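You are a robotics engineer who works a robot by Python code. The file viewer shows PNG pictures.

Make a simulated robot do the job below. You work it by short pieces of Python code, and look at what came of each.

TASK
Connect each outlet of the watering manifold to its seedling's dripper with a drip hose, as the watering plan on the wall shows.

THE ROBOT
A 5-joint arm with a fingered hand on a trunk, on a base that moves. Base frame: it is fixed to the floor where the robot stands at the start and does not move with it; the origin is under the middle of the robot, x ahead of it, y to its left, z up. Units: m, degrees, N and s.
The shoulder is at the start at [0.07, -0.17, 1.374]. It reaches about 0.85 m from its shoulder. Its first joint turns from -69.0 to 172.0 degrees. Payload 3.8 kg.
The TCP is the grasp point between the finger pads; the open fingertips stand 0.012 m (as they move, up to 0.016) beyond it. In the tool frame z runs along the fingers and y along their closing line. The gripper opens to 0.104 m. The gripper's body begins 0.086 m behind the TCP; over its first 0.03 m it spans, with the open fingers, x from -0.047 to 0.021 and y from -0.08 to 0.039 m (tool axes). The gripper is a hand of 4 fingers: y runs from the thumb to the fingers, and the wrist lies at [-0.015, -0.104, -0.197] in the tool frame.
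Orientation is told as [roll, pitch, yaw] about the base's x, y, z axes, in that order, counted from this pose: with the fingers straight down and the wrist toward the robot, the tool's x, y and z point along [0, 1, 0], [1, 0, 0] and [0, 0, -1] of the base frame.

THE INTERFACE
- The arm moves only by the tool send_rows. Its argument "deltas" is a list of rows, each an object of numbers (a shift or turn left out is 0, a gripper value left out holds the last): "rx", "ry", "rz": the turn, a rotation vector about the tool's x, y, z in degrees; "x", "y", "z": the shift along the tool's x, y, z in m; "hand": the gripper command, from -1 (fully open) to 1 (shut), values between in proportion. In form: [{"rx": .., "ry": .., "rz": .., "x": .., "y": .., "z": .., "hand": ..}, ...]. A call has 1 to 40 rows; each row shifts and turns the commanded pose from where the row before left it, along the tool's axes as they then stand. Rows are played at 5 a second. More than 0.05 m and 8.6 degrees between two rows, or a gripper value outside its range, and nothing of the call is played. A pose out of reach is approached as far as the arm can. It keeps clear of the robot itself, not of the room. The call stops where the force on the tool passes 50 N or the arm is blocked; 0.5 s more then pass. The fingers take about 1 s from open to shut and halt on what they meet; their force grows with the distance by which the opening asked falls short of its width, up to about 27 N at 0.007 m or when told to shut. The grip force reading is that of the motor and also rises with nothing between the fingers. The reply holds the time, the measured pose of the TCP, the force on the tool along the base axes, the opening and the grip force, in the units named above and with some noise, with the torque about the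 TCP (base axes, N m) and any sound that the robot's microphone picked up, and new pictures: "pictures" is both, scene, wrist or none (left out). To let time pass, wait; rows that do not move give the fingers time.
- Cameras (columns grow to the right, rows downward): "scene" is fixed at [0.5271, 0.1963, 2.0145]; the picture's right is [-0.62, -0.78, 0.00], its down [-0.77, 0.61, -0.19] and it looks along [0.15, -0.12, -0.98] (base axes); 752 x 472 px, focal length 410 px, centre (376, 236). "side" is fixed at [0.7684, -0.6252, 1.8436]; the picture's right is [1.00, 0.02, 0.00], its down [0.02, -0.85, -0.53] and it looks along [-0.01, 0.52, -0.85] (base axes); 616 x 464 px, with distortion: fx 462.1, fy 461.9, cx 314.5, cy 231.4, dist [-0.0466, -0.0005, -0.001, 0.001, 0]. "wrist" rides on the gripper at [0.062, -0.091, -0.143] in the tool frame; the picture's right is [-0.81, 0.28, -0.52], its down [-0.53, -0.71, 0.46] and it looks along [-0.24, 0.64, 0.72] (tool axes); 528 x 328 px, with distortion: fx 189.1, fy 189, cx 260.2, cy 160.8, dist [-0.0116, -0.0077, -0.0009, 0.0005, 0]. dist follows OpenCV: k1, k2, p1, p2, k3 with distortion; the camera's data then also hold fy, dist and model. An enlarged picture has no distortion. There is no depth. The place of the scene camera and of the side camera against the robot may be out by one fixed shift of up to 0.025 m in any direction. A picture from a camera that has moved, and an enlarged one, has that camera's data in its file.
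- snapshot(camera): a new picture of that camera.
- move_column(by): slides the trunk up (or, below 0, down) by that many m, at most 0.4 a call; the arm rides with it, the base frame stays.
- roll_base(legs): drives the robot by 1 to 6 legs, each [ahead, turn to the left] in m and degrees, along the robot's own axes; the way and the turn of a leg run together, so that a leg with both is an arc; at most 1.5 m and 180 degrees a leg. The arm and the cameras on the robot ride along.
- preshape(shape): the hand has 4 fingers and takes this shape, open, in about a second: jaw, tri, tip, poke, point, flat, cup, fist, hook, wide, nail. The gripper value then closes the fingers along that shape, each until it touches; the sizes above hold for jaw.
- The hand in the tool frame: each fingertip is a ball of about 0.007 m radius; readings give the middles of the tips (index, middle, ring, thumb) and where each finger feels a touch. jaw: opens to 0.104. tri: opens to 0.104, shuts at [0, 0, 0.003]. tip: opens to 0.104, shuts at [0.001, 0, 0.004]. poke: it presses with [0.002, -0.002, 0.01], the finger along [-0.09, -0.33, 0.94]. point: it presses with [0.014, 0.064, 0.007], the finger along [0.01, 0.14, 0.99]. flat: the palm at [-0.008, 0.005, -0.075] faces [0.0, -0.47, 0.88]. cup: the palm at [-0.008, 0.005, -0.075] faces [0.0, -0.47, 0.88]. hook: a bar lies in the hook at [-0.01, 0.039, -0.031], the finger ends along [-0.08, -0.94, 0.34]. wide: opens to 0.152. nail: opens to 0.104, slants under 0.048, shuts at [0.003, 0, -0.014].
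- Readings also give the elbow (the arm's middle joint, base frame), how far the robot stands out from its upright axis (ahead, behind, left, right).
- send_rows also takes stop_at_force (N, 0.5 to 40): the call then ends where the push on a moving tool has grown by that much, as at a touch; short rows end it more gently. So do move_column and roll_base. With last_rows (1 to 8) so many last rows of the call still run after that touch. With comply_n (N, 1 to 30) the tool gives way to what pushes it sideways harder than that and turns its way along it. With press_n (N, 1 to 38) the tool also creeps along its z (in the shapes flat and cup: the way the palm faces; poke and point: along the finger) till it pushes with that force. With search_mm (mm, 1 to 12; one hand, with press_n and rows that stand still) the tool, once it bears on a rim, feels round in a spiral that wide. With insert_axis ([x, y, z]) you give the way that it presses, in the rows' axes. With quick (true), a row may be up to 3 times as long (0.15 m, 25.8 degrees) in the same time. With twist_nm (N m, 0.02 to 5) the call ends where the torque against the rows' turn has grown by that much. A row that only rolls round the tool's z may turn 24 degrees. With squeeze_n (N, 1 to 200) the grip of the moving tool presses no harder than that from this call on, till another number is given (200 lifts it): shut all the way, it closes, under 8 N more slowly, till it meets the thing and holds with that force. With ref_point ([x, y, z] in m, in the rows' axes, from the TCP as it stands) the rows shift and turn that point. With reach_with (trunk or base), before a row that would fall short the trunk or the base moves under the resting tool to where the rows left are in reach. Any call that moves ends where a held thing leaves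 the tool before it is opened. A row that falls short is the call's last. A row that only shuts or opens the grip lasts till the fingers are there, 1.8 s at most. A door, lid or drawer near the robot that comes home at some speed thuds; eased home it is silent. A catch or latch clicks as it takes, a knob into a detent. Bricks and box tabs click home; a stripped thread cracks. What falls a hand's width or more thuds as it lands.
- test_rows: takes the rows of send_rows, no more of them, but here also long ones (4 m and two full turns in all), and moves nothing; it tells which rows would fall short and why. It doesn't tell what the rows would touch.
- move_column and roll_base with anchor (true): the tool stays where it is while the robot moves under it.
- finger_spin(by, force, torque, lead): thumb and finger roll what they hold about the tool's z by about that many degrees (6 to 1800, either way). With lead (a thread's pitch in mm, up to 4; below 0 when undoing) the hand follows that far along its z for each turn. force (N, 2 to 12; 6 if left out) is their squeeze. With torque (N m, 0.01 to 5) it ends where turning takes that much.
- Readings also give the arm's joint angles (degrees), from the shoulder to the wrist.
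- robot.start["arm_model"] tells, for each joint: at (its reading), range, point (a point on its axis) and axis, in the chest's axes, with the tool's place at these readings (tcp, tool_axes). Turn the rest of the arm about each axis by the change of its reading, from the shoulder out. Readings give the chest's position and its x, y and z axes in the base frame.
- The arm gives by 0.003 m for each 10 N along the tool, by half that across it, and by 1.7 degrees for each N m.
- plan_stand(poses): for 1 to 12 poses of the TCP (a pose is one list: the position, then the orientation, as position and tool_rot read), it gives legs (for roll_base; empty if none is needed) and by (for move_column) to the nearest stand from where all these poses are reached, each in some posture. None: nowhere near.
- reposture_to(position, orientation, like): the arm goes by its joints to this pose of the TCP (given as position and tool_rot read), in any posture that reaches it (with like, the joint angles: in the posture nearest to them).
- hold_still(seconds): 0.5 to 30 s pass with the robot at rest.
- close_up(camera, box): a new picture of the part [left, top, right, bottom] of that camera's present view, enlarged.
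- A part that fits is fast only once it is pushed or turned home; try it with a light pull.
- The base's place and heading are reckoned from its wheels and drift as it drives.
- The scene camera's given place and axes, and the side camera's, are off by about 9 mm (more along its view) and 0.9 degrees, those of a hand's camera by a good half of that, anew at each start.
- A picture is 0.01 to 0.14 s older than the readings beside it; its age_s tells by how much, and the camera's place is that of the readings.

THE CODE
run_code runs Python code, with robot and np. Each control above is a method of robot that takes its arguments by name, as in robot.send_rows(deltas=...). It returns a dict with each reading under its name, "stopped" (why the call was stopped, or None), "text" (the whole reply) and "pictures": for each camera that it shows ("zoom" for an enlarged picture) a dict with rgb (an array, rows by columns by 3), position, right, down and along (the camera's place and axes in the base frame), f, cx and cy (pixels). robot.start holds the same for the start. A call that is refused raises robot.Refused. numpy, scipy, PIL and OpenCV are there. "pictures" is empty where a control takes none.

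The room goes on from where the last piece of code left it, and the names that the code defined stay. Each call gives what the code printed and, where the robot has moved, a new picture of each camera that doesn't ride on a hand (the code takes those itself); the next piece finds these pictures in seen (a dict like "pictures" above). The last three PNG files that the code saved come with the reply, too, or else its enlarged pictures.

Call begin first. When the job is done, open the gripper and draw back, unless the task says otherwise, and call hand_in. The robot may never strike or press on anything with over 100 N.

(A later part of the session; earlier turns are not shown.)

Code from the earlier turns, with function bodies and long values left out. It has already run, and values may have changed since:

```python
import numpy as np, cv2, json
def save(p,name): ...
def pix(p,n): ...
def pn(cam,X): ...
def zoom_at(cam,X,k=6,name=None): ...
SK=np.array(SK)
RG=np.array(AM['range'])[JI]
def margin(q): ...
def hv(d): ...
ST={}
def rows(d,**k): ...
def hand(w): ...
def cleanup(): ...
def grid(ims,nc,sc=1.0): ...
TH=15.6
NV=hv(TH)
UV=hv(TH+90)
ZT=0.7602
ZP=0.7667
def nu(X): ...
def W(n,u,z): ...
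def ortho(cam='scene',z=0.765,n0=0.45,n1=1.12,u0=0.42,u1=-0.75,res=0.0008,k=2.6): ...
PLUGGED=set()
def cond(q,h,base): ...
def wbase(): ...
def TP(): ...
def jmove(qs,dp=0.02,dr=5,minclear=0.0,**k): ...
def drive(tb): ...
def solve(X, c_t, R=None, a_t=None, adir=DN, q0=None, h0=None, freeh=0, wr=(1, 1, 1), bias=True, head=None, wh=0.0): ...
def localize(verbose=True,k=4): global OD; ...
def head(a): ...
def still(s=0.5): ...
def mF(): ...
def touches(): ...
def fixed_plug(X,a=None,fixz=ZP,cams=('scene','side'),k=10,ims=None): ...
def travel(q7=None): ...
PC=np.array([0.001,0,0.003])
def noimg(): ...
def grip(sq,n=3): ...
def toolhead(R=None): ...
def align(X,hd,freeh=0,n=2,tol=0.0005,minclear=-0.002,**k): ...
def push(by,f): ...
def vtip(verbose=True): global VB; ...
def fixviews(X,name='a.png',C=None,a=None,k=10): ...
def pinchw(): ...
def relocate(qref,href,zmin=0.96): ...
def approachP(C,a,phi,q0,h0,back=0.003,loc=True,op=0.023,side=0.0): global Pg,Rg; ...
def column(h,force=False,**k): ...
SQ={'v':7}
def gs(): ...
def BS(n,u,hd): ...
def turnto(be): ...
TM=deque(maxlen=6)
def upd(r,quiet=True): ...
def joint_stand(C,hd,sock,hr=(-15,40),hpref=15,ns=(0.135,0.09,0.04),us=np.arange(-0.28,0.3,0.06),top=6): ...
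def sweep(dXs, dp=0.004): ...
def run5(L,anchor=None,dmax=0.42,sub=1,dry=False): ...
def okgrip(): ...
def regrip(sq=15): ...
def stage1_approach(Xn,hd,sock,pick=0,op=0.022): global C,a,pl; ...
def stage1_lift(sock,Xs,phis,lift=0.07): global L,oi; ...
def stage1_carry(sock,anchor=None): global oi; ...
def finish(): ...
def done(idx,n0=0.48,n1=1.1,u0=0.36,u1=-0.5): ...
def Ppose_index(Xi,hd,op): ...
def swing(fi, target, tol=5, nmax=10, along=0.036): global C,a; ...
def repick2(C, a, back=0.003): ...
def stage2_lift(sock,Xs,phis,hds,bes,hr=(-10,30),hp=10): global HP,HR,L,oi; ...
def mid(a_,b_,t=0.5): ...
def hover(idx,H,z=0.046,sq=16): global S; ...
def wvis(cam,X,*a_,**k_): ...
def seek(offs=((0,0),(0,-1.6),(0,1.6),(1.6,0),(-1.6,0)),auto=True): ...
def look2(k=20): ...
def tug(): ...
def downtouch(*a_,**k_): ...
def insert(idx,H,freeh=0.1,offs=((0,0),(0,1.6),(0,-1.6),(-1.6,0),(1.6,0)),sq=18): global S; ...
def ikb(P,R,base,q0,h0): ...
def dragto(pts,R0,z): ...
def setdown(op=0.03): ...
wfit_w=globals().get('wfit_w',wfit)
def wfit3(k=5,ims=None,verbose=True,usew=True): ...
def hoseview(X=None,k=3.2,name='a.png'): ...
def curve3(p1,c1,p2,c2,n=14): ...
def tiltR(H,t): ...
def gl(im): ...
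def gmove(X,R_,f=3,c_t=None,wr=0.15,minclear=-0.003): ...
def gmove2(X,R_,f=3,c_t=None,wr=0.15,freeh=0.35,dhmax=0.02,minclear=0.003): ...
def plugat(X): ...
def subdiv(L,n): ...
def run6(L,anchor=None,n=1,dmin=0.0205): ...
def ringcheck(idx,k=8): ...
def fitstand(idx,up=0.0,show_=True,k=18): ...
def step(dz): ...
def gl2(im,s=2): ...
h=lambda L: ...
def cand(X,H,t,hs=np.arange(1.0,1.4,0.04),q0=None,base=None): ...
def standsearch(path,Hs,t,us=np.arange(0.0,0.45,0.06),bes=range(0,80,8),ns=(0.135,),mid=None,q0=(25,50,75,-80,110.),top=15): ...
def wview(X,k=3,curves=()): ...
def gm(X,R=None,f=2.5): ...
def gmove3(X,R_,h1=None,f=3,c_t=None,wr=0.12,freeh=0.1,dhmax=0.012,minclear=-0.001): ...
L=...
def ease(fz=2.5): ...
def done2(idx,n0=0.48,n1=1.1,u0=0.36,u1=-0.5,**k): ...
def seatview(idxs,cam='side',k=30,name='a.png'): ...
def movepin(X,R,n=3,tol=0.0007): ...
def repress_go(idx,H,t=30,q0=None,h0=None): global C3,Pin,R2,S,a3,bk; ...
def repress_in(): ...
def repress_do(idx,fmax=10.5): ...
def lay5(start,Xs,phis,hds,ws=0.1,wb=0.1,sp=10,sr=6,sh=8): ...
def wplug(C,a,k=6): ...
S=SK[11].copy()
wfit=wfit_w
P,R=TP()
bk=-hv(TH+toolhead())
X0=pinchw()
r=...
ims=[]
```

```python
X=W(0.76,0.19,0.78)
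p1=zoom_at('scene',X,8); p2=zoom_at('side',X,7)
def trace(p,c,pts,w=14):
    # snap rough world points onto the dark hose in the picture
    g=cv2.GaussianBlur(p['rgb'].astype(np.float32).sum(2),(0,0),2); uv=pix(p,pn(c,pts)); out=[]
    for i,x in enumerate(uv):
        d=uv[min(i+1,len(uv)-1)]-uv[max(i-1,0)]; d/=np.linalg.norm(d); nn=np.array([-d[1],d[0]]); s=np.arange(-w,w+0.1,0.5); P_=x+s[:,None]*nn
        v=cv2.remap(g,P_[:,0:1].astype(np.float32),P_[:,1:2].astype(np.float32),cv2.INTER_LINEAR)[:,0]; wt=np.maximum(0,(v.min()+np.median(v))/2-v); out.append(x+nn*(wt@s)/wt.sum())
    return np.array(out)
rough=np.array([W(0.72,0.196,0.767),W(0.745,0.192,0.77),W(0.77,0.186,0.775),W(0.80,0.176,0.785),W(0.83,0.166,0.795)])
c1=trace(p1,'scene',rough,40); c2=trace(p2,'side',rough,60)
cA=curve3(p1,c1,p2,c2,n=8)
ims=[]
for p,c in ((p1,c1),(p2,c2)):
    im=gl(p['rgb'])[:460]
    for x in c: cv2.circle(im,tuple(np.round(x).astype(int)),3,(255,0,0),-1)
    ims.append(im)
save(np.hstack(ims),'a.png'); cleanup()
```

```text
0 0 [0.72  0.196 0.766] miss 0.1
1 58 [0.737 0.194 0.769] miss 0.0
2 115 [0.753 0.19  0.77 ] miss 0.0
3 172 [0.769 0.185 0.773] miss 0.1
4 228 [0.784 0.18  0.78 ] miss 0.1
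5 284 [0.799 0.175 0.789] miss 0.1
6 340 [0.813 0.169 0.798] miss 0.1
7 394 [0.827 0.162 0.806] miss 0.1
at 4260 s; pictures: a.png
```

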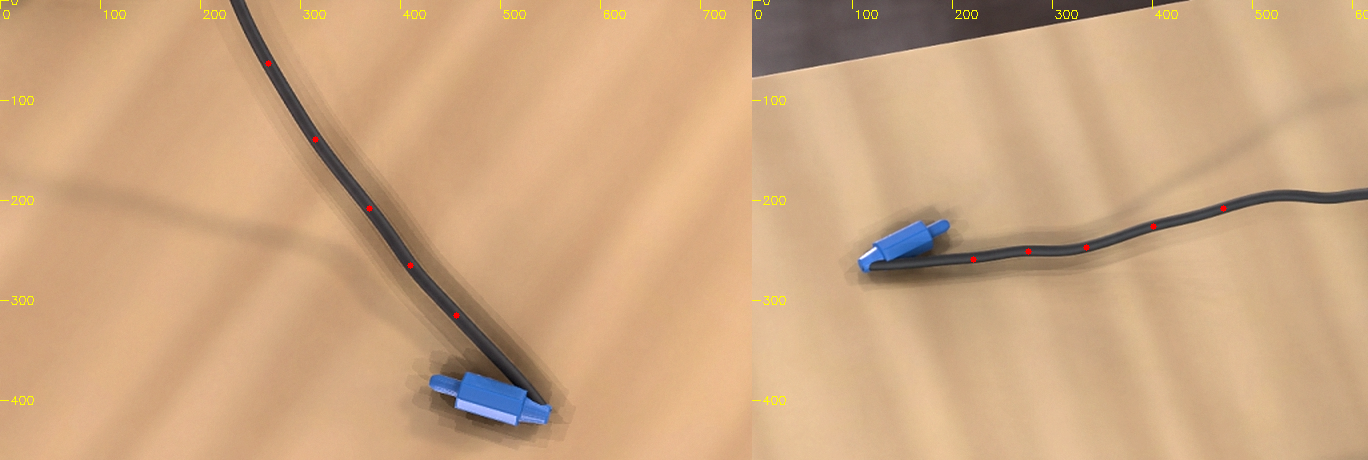

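```python
Xg=np.array([*cA[2][:2],0.7692]); res=[]
for u_ in (0.36,0.40,0.44):
  for be in range(30,66,3):
    base=BS(0.05,u_,be)
    for H_ in (-8,0):
      for t in (0,10,20):
        R_=tiltR(H_,t); q,h_,e=ikb(Xg-R_@PC,R_,base,np.array([10,35,60,-85,120.]),1.3)
        if e<1 and h_<1.38: res.append((margin(q),u_,be,H_,t,h_,q,cond(q,h_,base)))
res.sort(key=lambda r:-min(r[0],25)-r[7]*40+abs(r[3]+13)*0.2)
for r in res[:8]: print('m %.0f u %.2f be %d H %d t %d h %.2f'%r[:6],r[6].round(),'cond %.2f'%r[7])
_=joint_stand(W(0.675,-0.02,ZP),-100,0,hr=(-28,-8),hpref=-19,ns=(0.05,0.1),us=(0.36,0.40,0.44),top=6)
```

```text
m 26 u 0.44 be 42 H -8 t 0 h 1.27 [ 33.  42.  28. -83. 109.] cond 0.16
m 29 u 0.44 be 36 H 0 t 20 h 1.24 [ 11.  42.  70. -86. 123.] cond 0.20
m 30 u 0.44 be 39 H -8 t 20 h 1.26 [ 12.  42.  61. -85. 130.] cond 0.16
m 34 u 0.44 be 42 H -8 t 10 h 1.31 [ 23.  40.  36. -76. 121.] cond 0.14
m 25 u 0.40 be 39 H 0 t 20 h 1.23 [ 10.  42.  73. -90. 126.] cond 0.18
m 30 u 0.44 be 39 H -8 t 10 h 1.27 [ 22.  41.  47. -85. 119.] cond 0.14
m 26 u 0.44 be 36 H 0 t 10 h 1.24 [ 19.  41.  59. -89. 112.] cond 0.17
m 26 u 0.40 be 42 H -8 t 20 h 1.26 [ 12.  41.  63. -89. 133.] cond 0.13
cost 1.19 n,u 0.100 0.36 pick hd 58 h 1.29 q [-43.  54.  71. -69.  71.] | hd 32 H -21 h 1.15 q [ 19.  53.  65. -88. 135.]
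cost 1.22 n,u 0.100 0.40 pick hd 52 h 1.27 q [-43.  58.  71. -66.  68.] | hd 32 H -20 h 1.19 q [ 18.  53.  54. -76. 135.]
cost 1.24 n,u 0.050 0.36 pick hd 57 h 1.28 q [-37.  54.  67. -69.  66.] | hd 39 H -21 h 1.15 q [ 25.  57.  45. -77. 133.]
cost 1.28 n,u 0.100 0.44 pick hd 51 h 1.27 q [-46.  59.  69. -63.  70.] | hd 25 H -18 h 1.03 q [ 34.  57.  64. -89. 116.]
cost 1.34 n,u 0.050 0.40 pick hd 58 h 1.29 q [-38.  54.  58. -60.  67.] | hd 39 H -21 h 1.15 q [ 29.  59.  36. -70. 130.]
cost 1.41 n,u 0.050 0.44 pick hd 52 h 1.27 q [-38.  58.  56. -54.  64.] | hd 39 H -25 h 0.99 q [ 41.  69.  41. -83. 117.]
at 4260 s; pictures: none, as the robot has not moved
```

```python
drive(BS(0.09,0.41,38)); TM.clear(); b=wbase()
R_=tiltR(-4,12); qg,hg,e=ikb(Xg-R_@PC,R_,b,np.array([12,40,65,-88,125.]),1.27); print(qg.round(),hg,e)
rows([{'hand':hand(0.018)},{}],squeeze_n=200)
relocate(qg,hg)
qg,hg,_,_=solve(Xg,PC,R=R_,q0=qg,h0=hg,freeh=0.05); jmove([qg],dp=0.03,dr=7,minclear=0.03); still(); localize()
column(hg+0.05); r=upd(robot.move_column(by=float(hg+0.02-ST['h']),stop_at_force=3)); still()
d=pinchw()-Xg; q,_,P,R=solve(Xg,PC,R=R_,h0=ST['h']-d[2],q0=ST['q']); jmove([q],dp=0.004,dr=2); still()
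print((nu(pinchw()-Xg)*1000).round(1),nu(mF()).round(1))
camw,pw,im=wview(Xg,5,[(cA,(255,0,0))]); save(im[::2,::2],'b.png'); fixviews(Xg,'a.png'); cleanup()
```

```text
legs [[0.0, 31.621], [0.411, 0.0], [0.0, -52.46]]
[ 11.  38.  64. -89. 124.] 1.2899575842986437 6.757757514742589e-06
look [  13.   43.   66. -105.  127.] 1
loc 1 of 1 shift [-0.0015 -0.0034 -0.316 ] rms 0.0 pose fix [-0.0007 -0.0013  0.0007] [ 0.0003 -0.0001  0.0002] OD [0.0041 0.008  2.985 ]
loc 1 of 1 shift [-0.0008  0.0009  0.0553] rms 0.0 pose fix [-0.0003  0.0004 -0.0004] [-0.0001 -0.0001  0.    ] OD [0.0037 0.0089 3.0404]
[-0.6 -0.3 16.5] [ 0.  -0.4  0.1]
at 4283 s; pictures: scene, side, b.png, a.png
```

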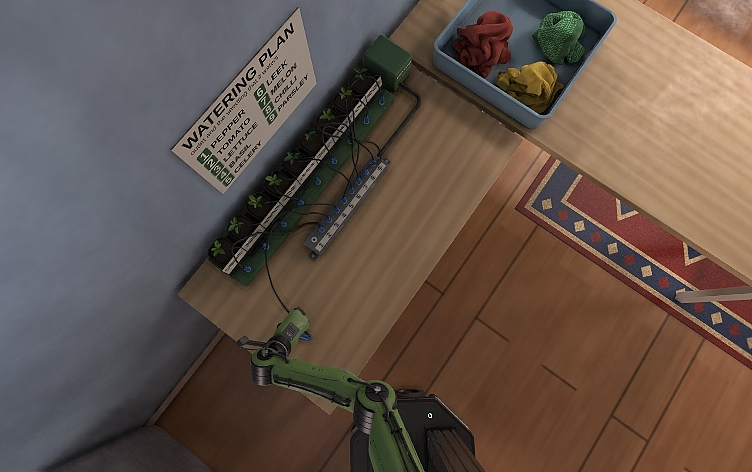

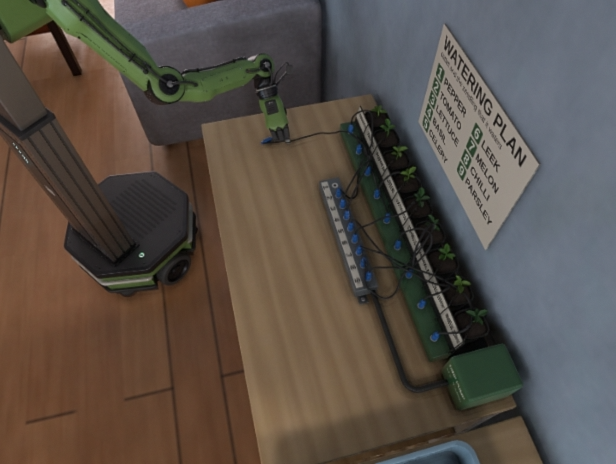

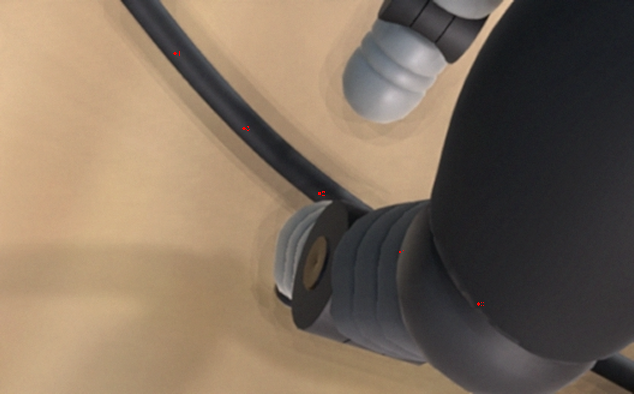

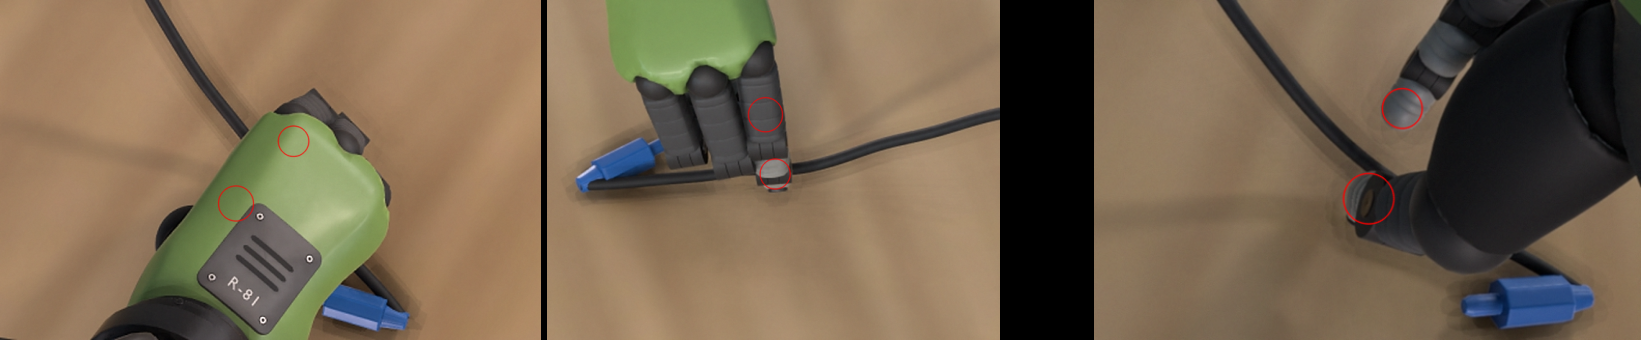

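```python
r=robot.move_column(by=float(ZT+0.0092-pinchw()[2]),stop_at_force=2); r['stopped']=None; upd(r); still(); print('h %.1f'%((pinchw()[2]-ZT)*1000),nu(mF()).round(1)); touches()
SQ['v']=6; rows([{'hand':hand(0.008)},{'hand':1.0},{},{}],squeeze_n=6); still(); touches(); print(gs())
upd(robot.move_column(by=0.025)); still(); print(gs()); fixviews(pinchw()-NV*0.03,'b.png',k=8)
upd(robot.move_column(by=0.045)); still(); print(gs(),nu(pinchw()).round(3)); touches()
fixviews(pinchw()-NV*0.04-[0,0,0.02],'a.png',k=7); cleanup()
```

```text
h 9.3 [-0.2  0.3 -0.5]
touch [None, None, None, ([-6.1, -13.1, 11.8], 'z 0.4')]
tips d [ 1.4 15.4  0. ] w 0.0 g 6.2
tips d [-0.1 16.8 -0.1] w 0.0 g 2.7
tips d [-0.1 16.8 -0.1] w 0.0 g 2.8 [0.752 0.191 0.839]
at 4290 s; pictures: scene, side, b.png, a.png
```

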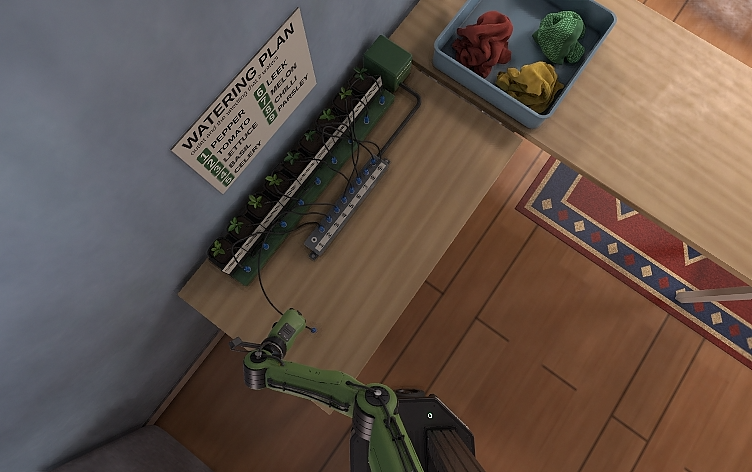

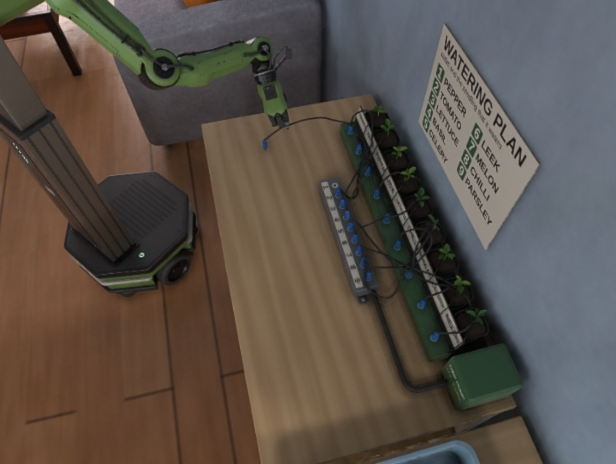

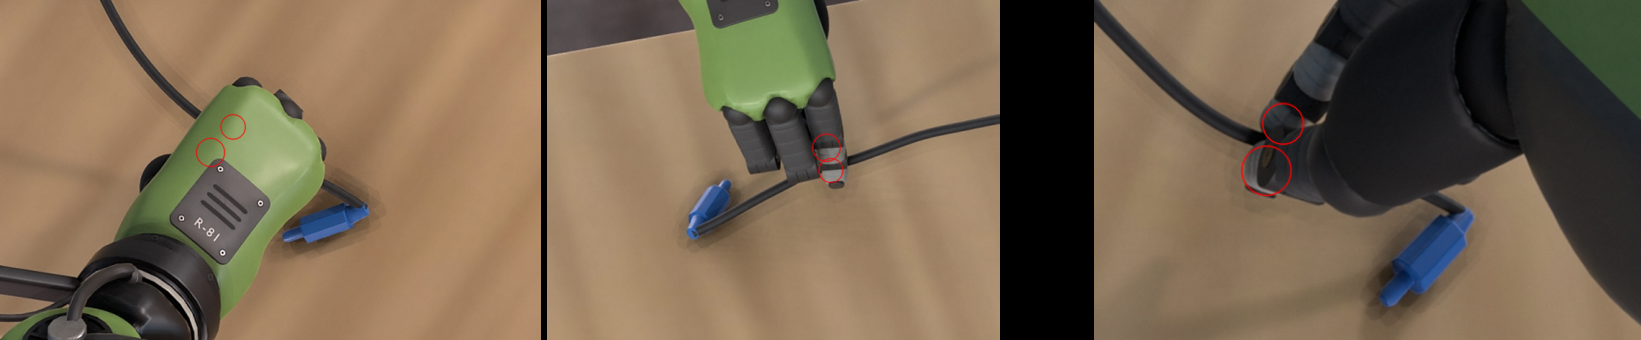

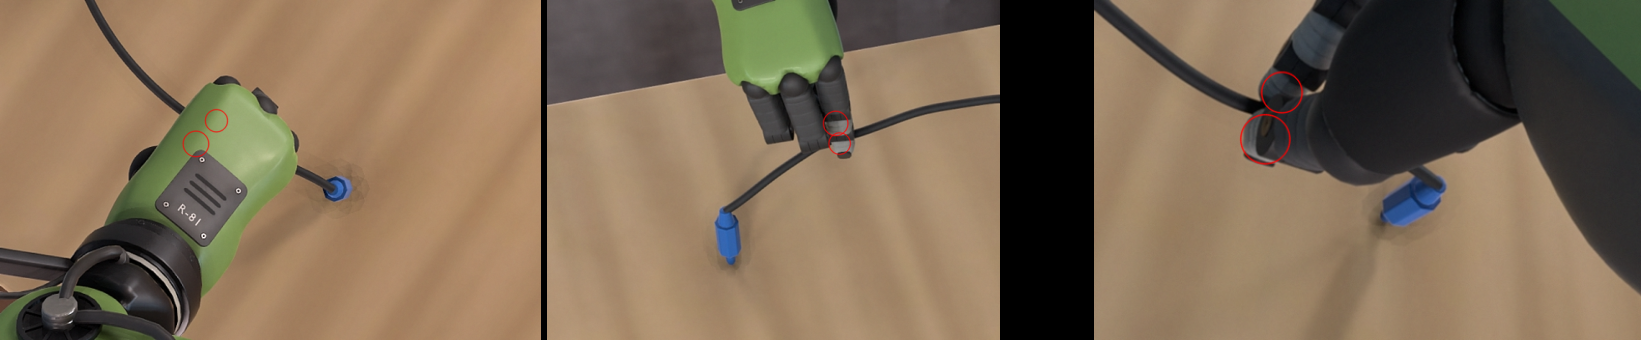

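```python
SQ['v']=9; grip(9,2); upd(robot.move_column(by=0.018)); still(); print(gs())
for (n_,u_,z_),H_,t in (((0.752,0.12,0.857),3,12),((0.752,0.04,0.857),10,10),((0.752,-0.04,0.855),16,8)):
    ok=gmove3(W(n_,u_,z_),tiltR(H_,t),freeh=0.25,dhmax=0.015,wr=0.15)
hoseview(W(0.78,0.02,0.8),3.5)
```

```text
tips d [ 0.3 14.9  0. ] w 0.0 g 4.0
[0.753 0.119 0.857] phi -13 roll 5 xhead 3 F [-0.1  0.2 -0.2] tips d [ 0.3 14.9  0. ] w 0.0 g 3.6 [  5.  42.  62. -80. 121.] 1.382
[0.752 0.038 0.856] phi -10 roll 7 xhead 10 F [-0.2  0.2 -0.2] tips d [ 0.3 14.9  0. ] w 0.0 g 3.6 [  5.  45.  46. -62. 114.] 1.412
[ 0.755 -0.038  0.853] phi -8 roll 6 xhead 16 F [-0.   0.1 -0.2] tips d [ 0.3 14.9  0. ] w 0.0 g 4.3 [ 23.  48.   4. -30.  94.] 1.415
at 4316 s; pictures: scene, side, a.png
```

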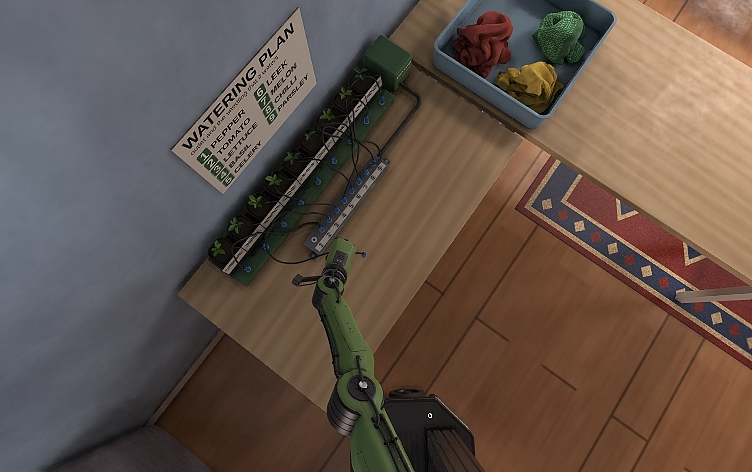

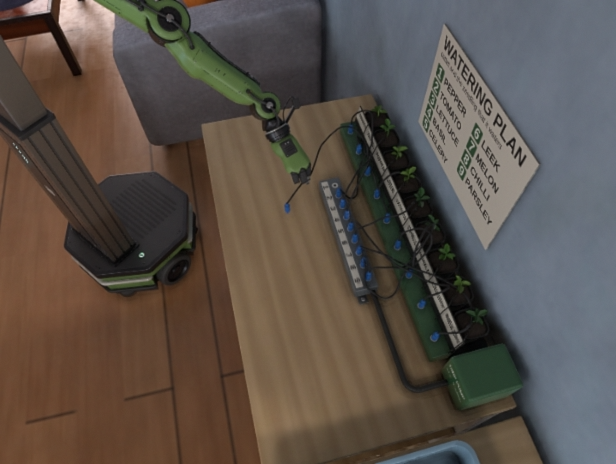

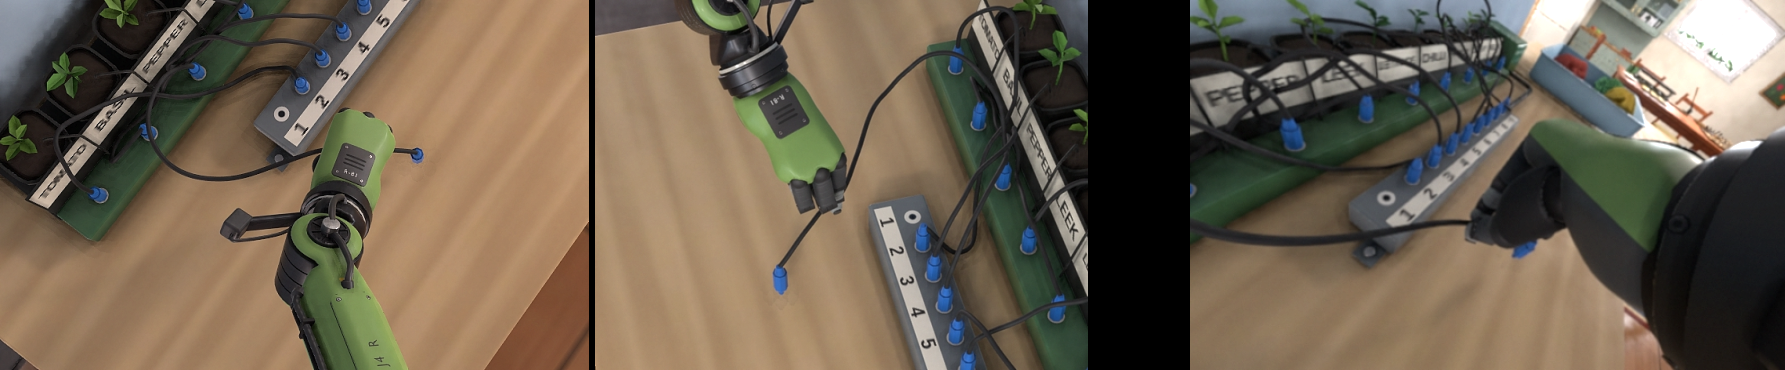

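```python
column(ST['h']-0.022); still()
for (n_,u_,z_),H_,t in (((0.75,-0.01,0.818),18,8),((0.745,0.02,0.795),20,8),((0.742,0.04,0.776),22,8)):
    ok=gmove3(W(n_,u_,z_),tiltR(H_,t),h1=ST['h']-0.028,dhmax=0.02,wr=0.15)
hoseview(W(0.75,0.02,0.78),4.5)
```

```text
[ 0.751 -0.01   0.82 ] phi 2 roll 2 xhead 13 F [-0.1 -0.2 -0.3] tips d [ 0.3 14.9  0. ] w 0.0 g 3.9 [ 32.  48.   3. -44.  84.] 1.361
[0.745 0.02  0.797] phi 7 roll -1 xhead 12 F [-0.  -0.2 -0.4] tips d [ 0.3 14.9  0. ] w 0.0 g 4.2 [ 36.  47.   3. -52.  80.] 1.335
[0.742 0.04  0.775] phi 12 roll -4 xhead 13 F [-0.4  0.2 -0.1] tips d [ 0.3 14.9  0. ] w 0.0 g 3.4 [ 39.  47.   3. -57.  76.] 1.306
at 4331 s; pictures: scene, side, a.png
```

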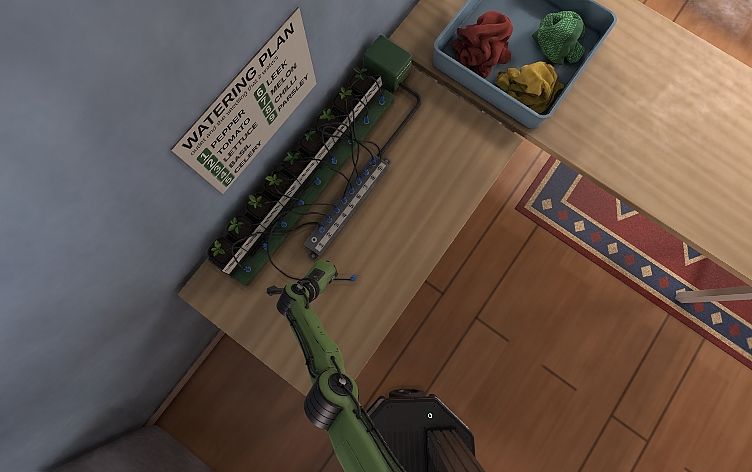

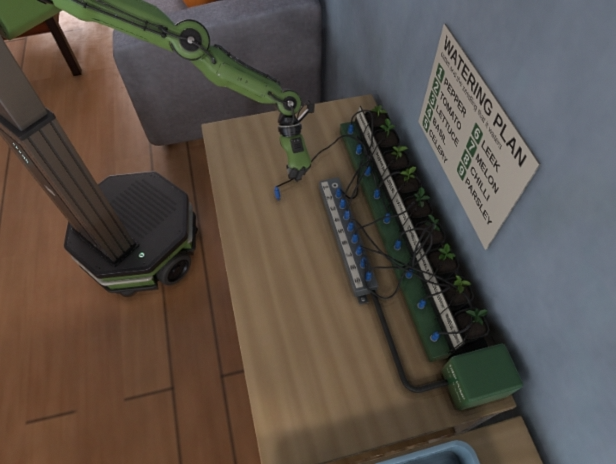

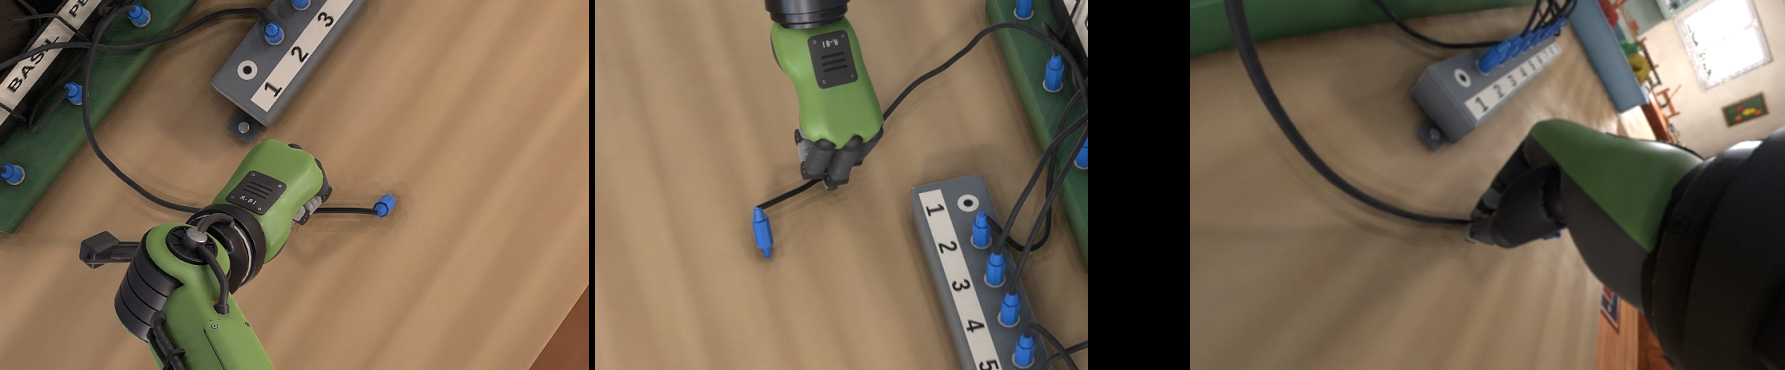

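```python
rows([{'hand':hand(0.015)},{},{}],squeeze_n=200); still(); rows([{'hand':hand(0.035)},{},{}]); still(0.8)
upd(robot.move_column(by=0.04,stop_at_force=2)); still(); fixviews(W(0.72,0.02,0.78),'b.png',k=6)
column(1.48); travel(); still(1)
ims=[]; C,a=fixed_plug(W(0.678,-0.015,ZP),hv(TH-90),ims=ims)
save(ortho(n0=0.55,n1=1.05,u0=0.3,u1=-0.2,res=0.0006,k=3.5),'a.png'); cleanup()
```

```text
plug [ 0.6708 -0.0195  0.7667] head -62.7 el -0.2 good 0.97 bad 0.00 ['scene', 'side']
at 4349 s; pictures: scene, side, b.png, a.png
```

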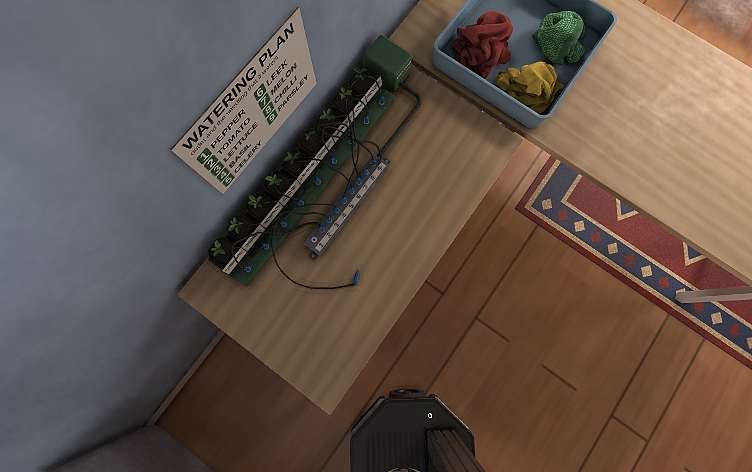

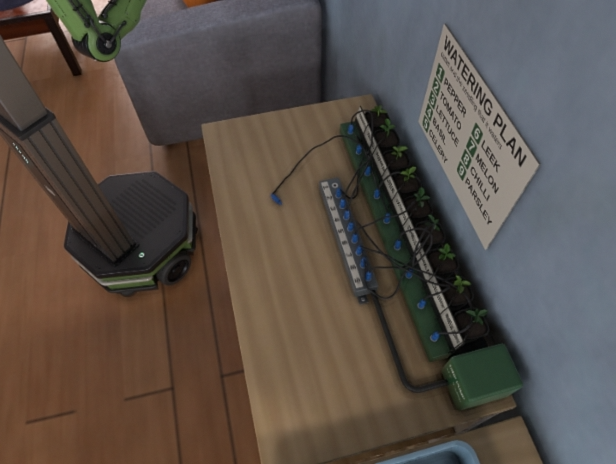

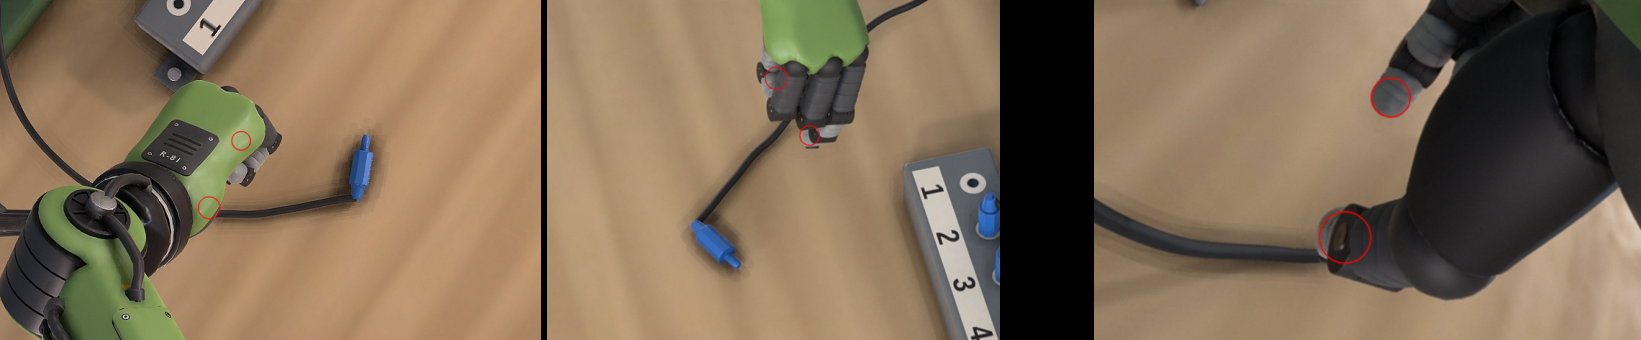

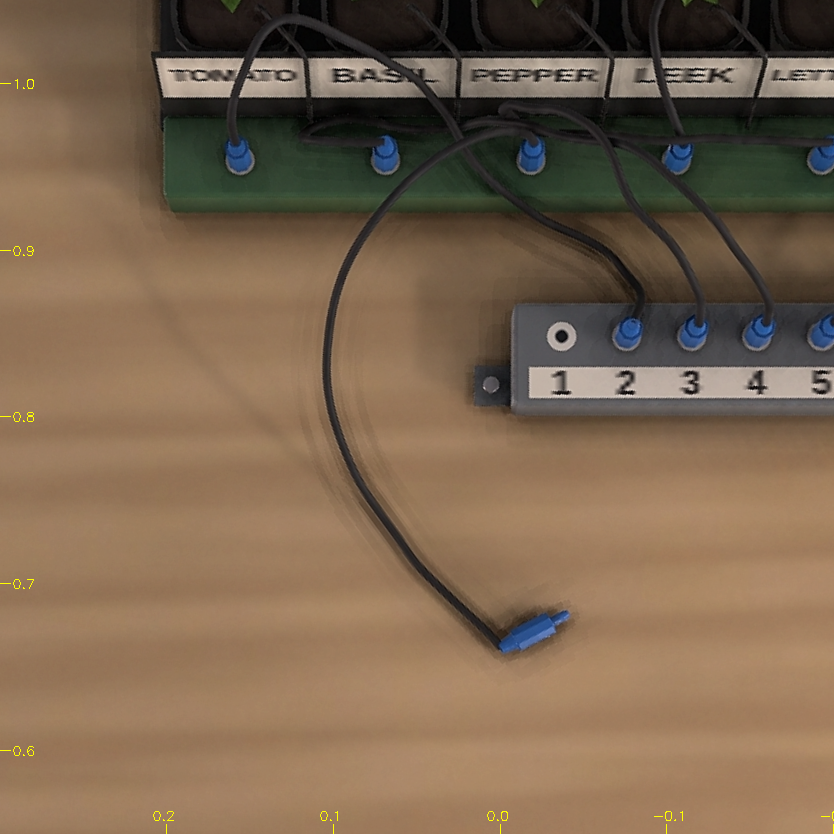

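```python
o=joint_stand(C,head(a),0,hr=(-28,-8),hpref=-19,ns=(0.135,0.09,0.04),us=np.arange(0.05,0.46,0.06),top=10); noimg()
```

```text
cost 1.19 n,u 0.135 0.41 pick hd -18 h 1.28 q [ 13.   3.  71. -20. -64.] | hd 25 H -18 h 1.15 q [ 18.  52.  70. -85. 130.]
cost 1.37 n,u 0.090 0.41 pick hd -15 h 1.29 q [ 23.   6.  54. -13. -62.] | hd 32 H -22 h 1.15 q [ 23.  55.  53. -80. 132.]
cost 1.44 n,u 0.135 0.29 pick hd 19 h 1.06 q [-53. 117. 130. -80.  76.] | hd 32 H -18 h 1.15 q [  12.   51.   83. -100.  139.]
cost 1.55 n,u 0.040 0.41 pick hd -18 h 1.25 q [ 30.   3.  51. -17. -65.] | hd 39 H -22 h 0.99 q [ 40.  67.  45. -86. 117.]
cost 1.56 n,u 0.090 0.23 pick hd 32 h 1.09 q [-53. 103. 124. -81.  71.] | hd 39 H -15 h 1.15 q [ 14.  52.  77. -98. 140.]
cost 1.56 n,u 0.040 0.23 pick hd 37 h 1.11 q [-51.  97. 116. -76.  68.] | hd 46 H -21 h 1.15 q [ 22.  55.  56. -91. 141.]
cost 1.65 n,u 0.040 0.11 pick hd 46 h 1.07 q [-27.  74. 124. -93.  39.] | hd 53 H -17 h 1.15 q [  20.   54.   63. -100.  146.]
cost 1.69 n,u 0.040 0.05 pick hd 54 h 1.09 q [-29.  72. 120. -95.  43.] | hd 60 H -19 h 1.19 q [ 19.  52.  54. -98. 152.]
cost 1.73 n,u 0.135 0.35 pick hd -26 h 1.34 q [ 19.  -7.  47.  -3. -75.] | hd 25 H -13 h 1.11 q [ 18.  51.  83. -95. 127.]
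cost 1.74 n,u 0.090 0.17 pick hd 40 h 1.10 q [-55.  97. 127. -89.  72.] | hd 46 H -19 h 1.19 q [  12.   50.   72. -100.  149.]
at 4349 s; pictures: z.png
```

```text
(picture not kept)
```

```python
pl=o[1]; print(RG)
turnto(pl['base'][2]-TH); TM.clear()
approachP(C,a,56,pl['q'],pl['h'],back=0.004,op=0.022)
Cw,aw,im=wplug(C,a); fixviews(C,'a.png',C,a); cleanup()
```

```text
[[ -66.  170.]
 [ -16.  147.]
 [   2.  144.]
 [-115.  115.]
 [-172.  172.]]
pick q [ 18.   7.  78. -33. -60.] h 1.205 rot err (tool) [-0.2  0.1 -0.1] clear (np.float64(0.006339223132138647), (np.int64(0), np.int64(0)))
look [ 26.   5.  76. -34. -54.] 1
loc 1 of 1 shift [-0.0019 -0.0052 -0.4842] rms 0.0 pose fix [-0.0009 -0.002  -0.0005] [ 0.0003 -0.0002  0.0003] OD [-0.0018  0.0035  2.5562]
over: err [-0.5  0.3 18.2] rot [-0.2  0.2 -0.1] F [ 0.5  0.1 -0.2]
wplug d [ 2.1 -2.6  0.2] head -63.1 good 0.83 bad 0.00
at 4369 s; pictures: scene, side, a.png
```

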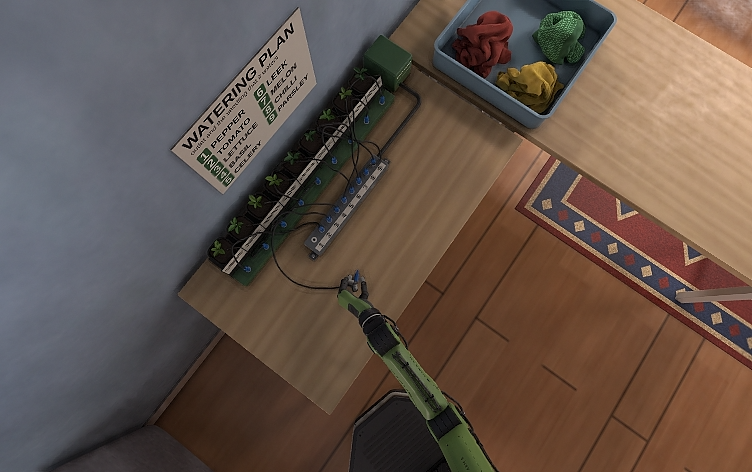

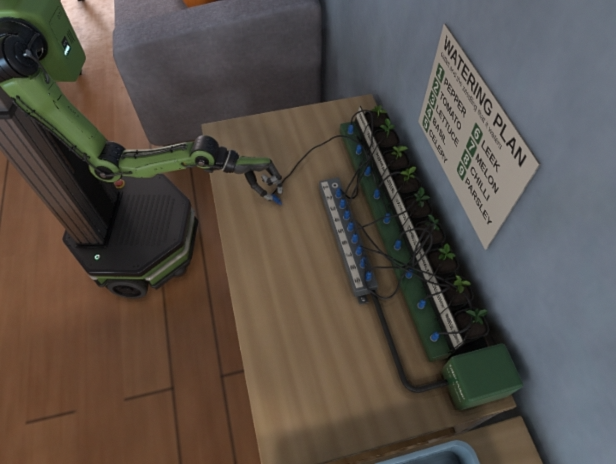

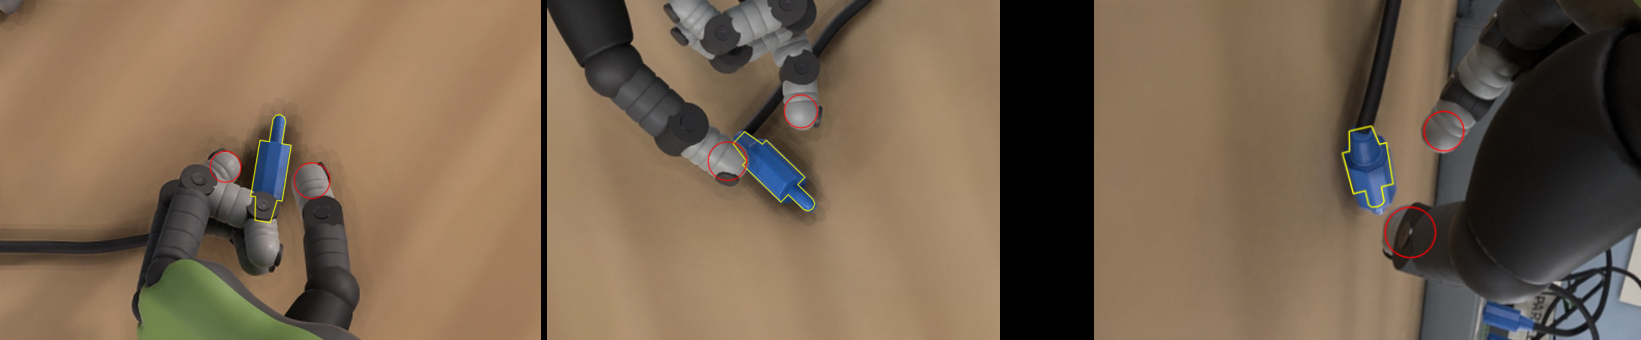

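```python
Xs=[W(0.68,-0.02,0.835),W(0.695,-0.02,0.85),W(0.72,-0.02,0.862),W(0.755,-0.025,0.87),W(0.795,-0.03,0.87)]
ok=stage2_lift(0,Xs,[48,34,17,-2,-22],[-78,-100,-125,-152,-180],[26,29,32,35,38],hr=(-28,-12),hp=-19); print(ok)
```

```text
down: pinch h 7.2 F [ 0.3 -0.5  0.8] stop
touch [None, None, None, ([3.5, -22.3, 11.4], 'z 0.4')]
touch [([1.9, 8.4, 6.7], 'z 4.8'), None, None, ([-0.2, -7.6, 3.2], 'z 8.4')]
g 5.1 F [-0.14 -0.24  1.34]
hand c [-1.4 -0.   7.6] ay 0.055 theta -34.2 good 0.56 bad 0.00 | el 0.1 head -59 | g 5.1 delta idx 0.1 th 2.2 along -4.9
hand c [-1.6 -0.4  7. ] ay 0.009 theta -35.0 good 0.50 bad 0.00 | el 0.8 head -62 | g 2.8 delta idx -0.3 th 1.3 along -4.8
squeeze asked 23.8 got 11.1 w 10.3 tips dx 0.8 dz 0.7
hand c [-1.1 -0.7  6.3] ay 0.012 theta -34.9 good 0.51 bad 0.00 | el 0.7 head -62 | g 11.1 delta idx -0.4 th 0.7 along -3.0
touch [([0.9, 6.2, 4.1], 'z 10.3'), None, None, ([-0.2, -7.4, 2.9], 'z 11.8')]
delta 0.2
True tips d [ 0.8 23.7  0.7] w 10.3 g 11.1
hand c [-1.  -0.6  6.2] ay 0.010 theta -34.9 good 0.47 bad 0.00 | el 0.7 head -62 | g 10.5 delta idx -0.4 th 0.7 along -2.9
tips d [ 0.8 23.7  0.7] w 10.3 g 10.5 [ 0.67  -0.014  0.82 ]
   cost 0.51 base n,u [0.086 0.407] hd 29 | H -19 h 1.06 q [ 32.  57.  61. -89. 121.] cond 0.34 clear 0.006
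   cost 0.53 base n,u [0.086 0.407] hd 29 | H -19 h 1.03 q [ 34.  58.  63. -92. 119.] cond 0.34 clear 0.006
   cost 0.54 base n,u [0.086 0.407] hd 29 | H -18 h 1.09 q [ 29.  55.  59. -85. 123.] cond 0.33 clear 0.005
[ 21.  17.  84. -54. -33.] h 1.24 beta -7 X [ 0.68  -0.019  0.838] phi 40 roll 2 plug head -74 el -15 clear 0.079
[ 24.  25.  80. -65.  -4.] h 1.25 beta 1 X [ 0.695 -0.02   0.853] phi 26 roll 3 plug head -94 el -29 clear 0.097
[ 27.  33.  75. -74.  28.] h 1.25 beta 8 X [ 0.72  -0.02   0.865] phi 12 roll 4 plug head -118 el -43 clear 0.092
[ 29.  41.  70. -81.  61.] h 1.23 beta 14 X [ 0.754 -0.025  0.873] phi -2 roll 5 plug head -142 el -56 clear 0.083
[ 31.  48.  66. -87.  92.] h 1.18 beta 21 X [ 0.794 -0.03   0.872] phi -17 roll 4 plug head -163 el -72 clear 0.064
[ 32.  57.  61. -89. 121.] h 1.11 beta 29 X [ 0.839 -0.034  0.86 ] phi -35 roll -1 plug head -10 el -90 clear 0.036
True
at 4379 s; pictures: scene, side, a.png
```

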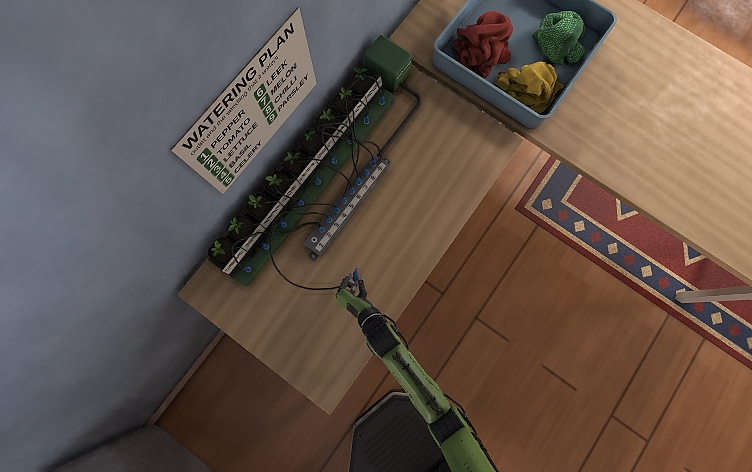

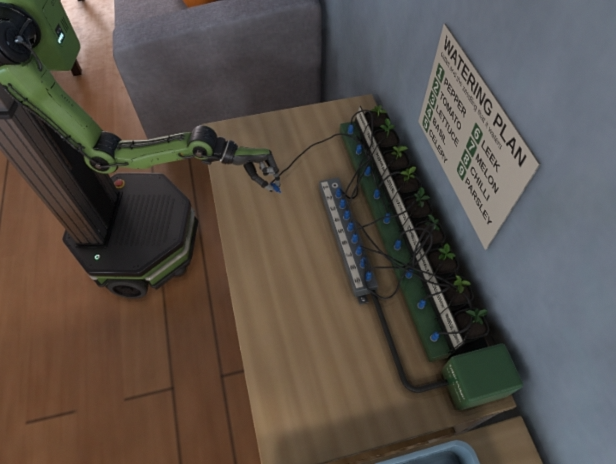

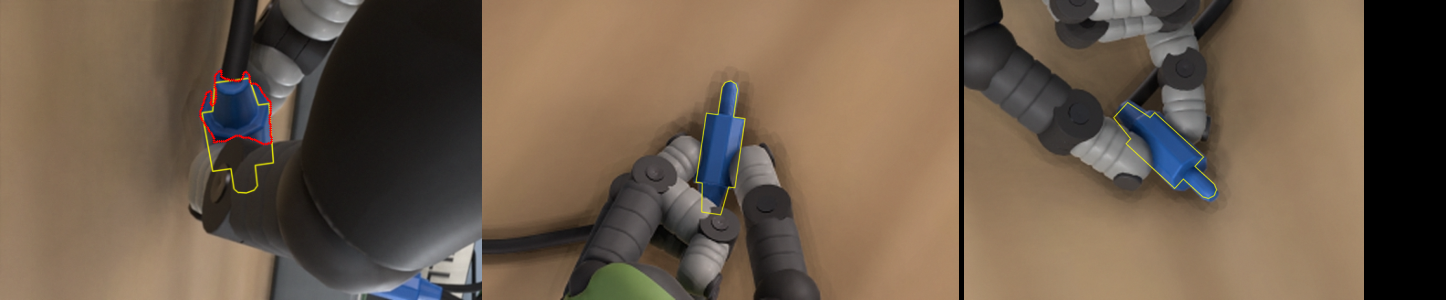

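```python
ok=run6(L[:4],11,3); wfit()
hoseview(W(0.82,0.04,0.82),3.5)
```

```text
tips d [ 1.6 23.8  0.9] w 10.6 g 10.4 [ 0.675 -0.014  0.822]
tips d [ 0.3 23.   0.7] w 10.2 g 10.3 [ 0.676 -0.019  0.826]
tips d [ 0.3 23.   0.7] w 10.2 g 10.4 [ 0.678 -0.02   0.833]
tips d [-0.4 22.4 -0.3] w 9.7 g 10.7 [ 0.684 -0.018  0.835]
tips d [ 1.9 22.8  1.2] w 10.2 g 10.2 [ 0.688 -0.02   0.843]
tips d [ 2.8 22.9  1.4] w 9.9 g 10.9 [ 0.693 -0.019  0.848]
tips d [ 2.8 22.9  1.4] w 9.9 g 11.2 [ 0.702 -0.019  0.853]
tips d [ 2.8 22.9  1.4] w 9.9 g 10.9 [ 0.708 -0.019  0.858]
tips d [ 2.8 22.9  1.4] w 9.9 g 10.8 [ 0.718 -0.02   0.862]
tips d [ 2.8 22.9  1.4] w 9.9 g 10.5 [ 0.731 -0.02   0.864]
tips d [ 2.8 22.9  1.4] w 9.9 g 10.6 [ 0.741 -0.023  0.866]
tips d [ 2.8 22.9  1.4] w 9.9 g 10.6 [ 0.754 -0.024  0.87 ]
hand c [ 0.4 -1.6  6.1] ay 0.025 theta -32.2 good 0.49 bad 0.02 | el -58.7 head -140 | g 10.6 delta idx -0.8 th 2.3 along -2.6
at 4412 s; pictures: scene, side, a.png
```

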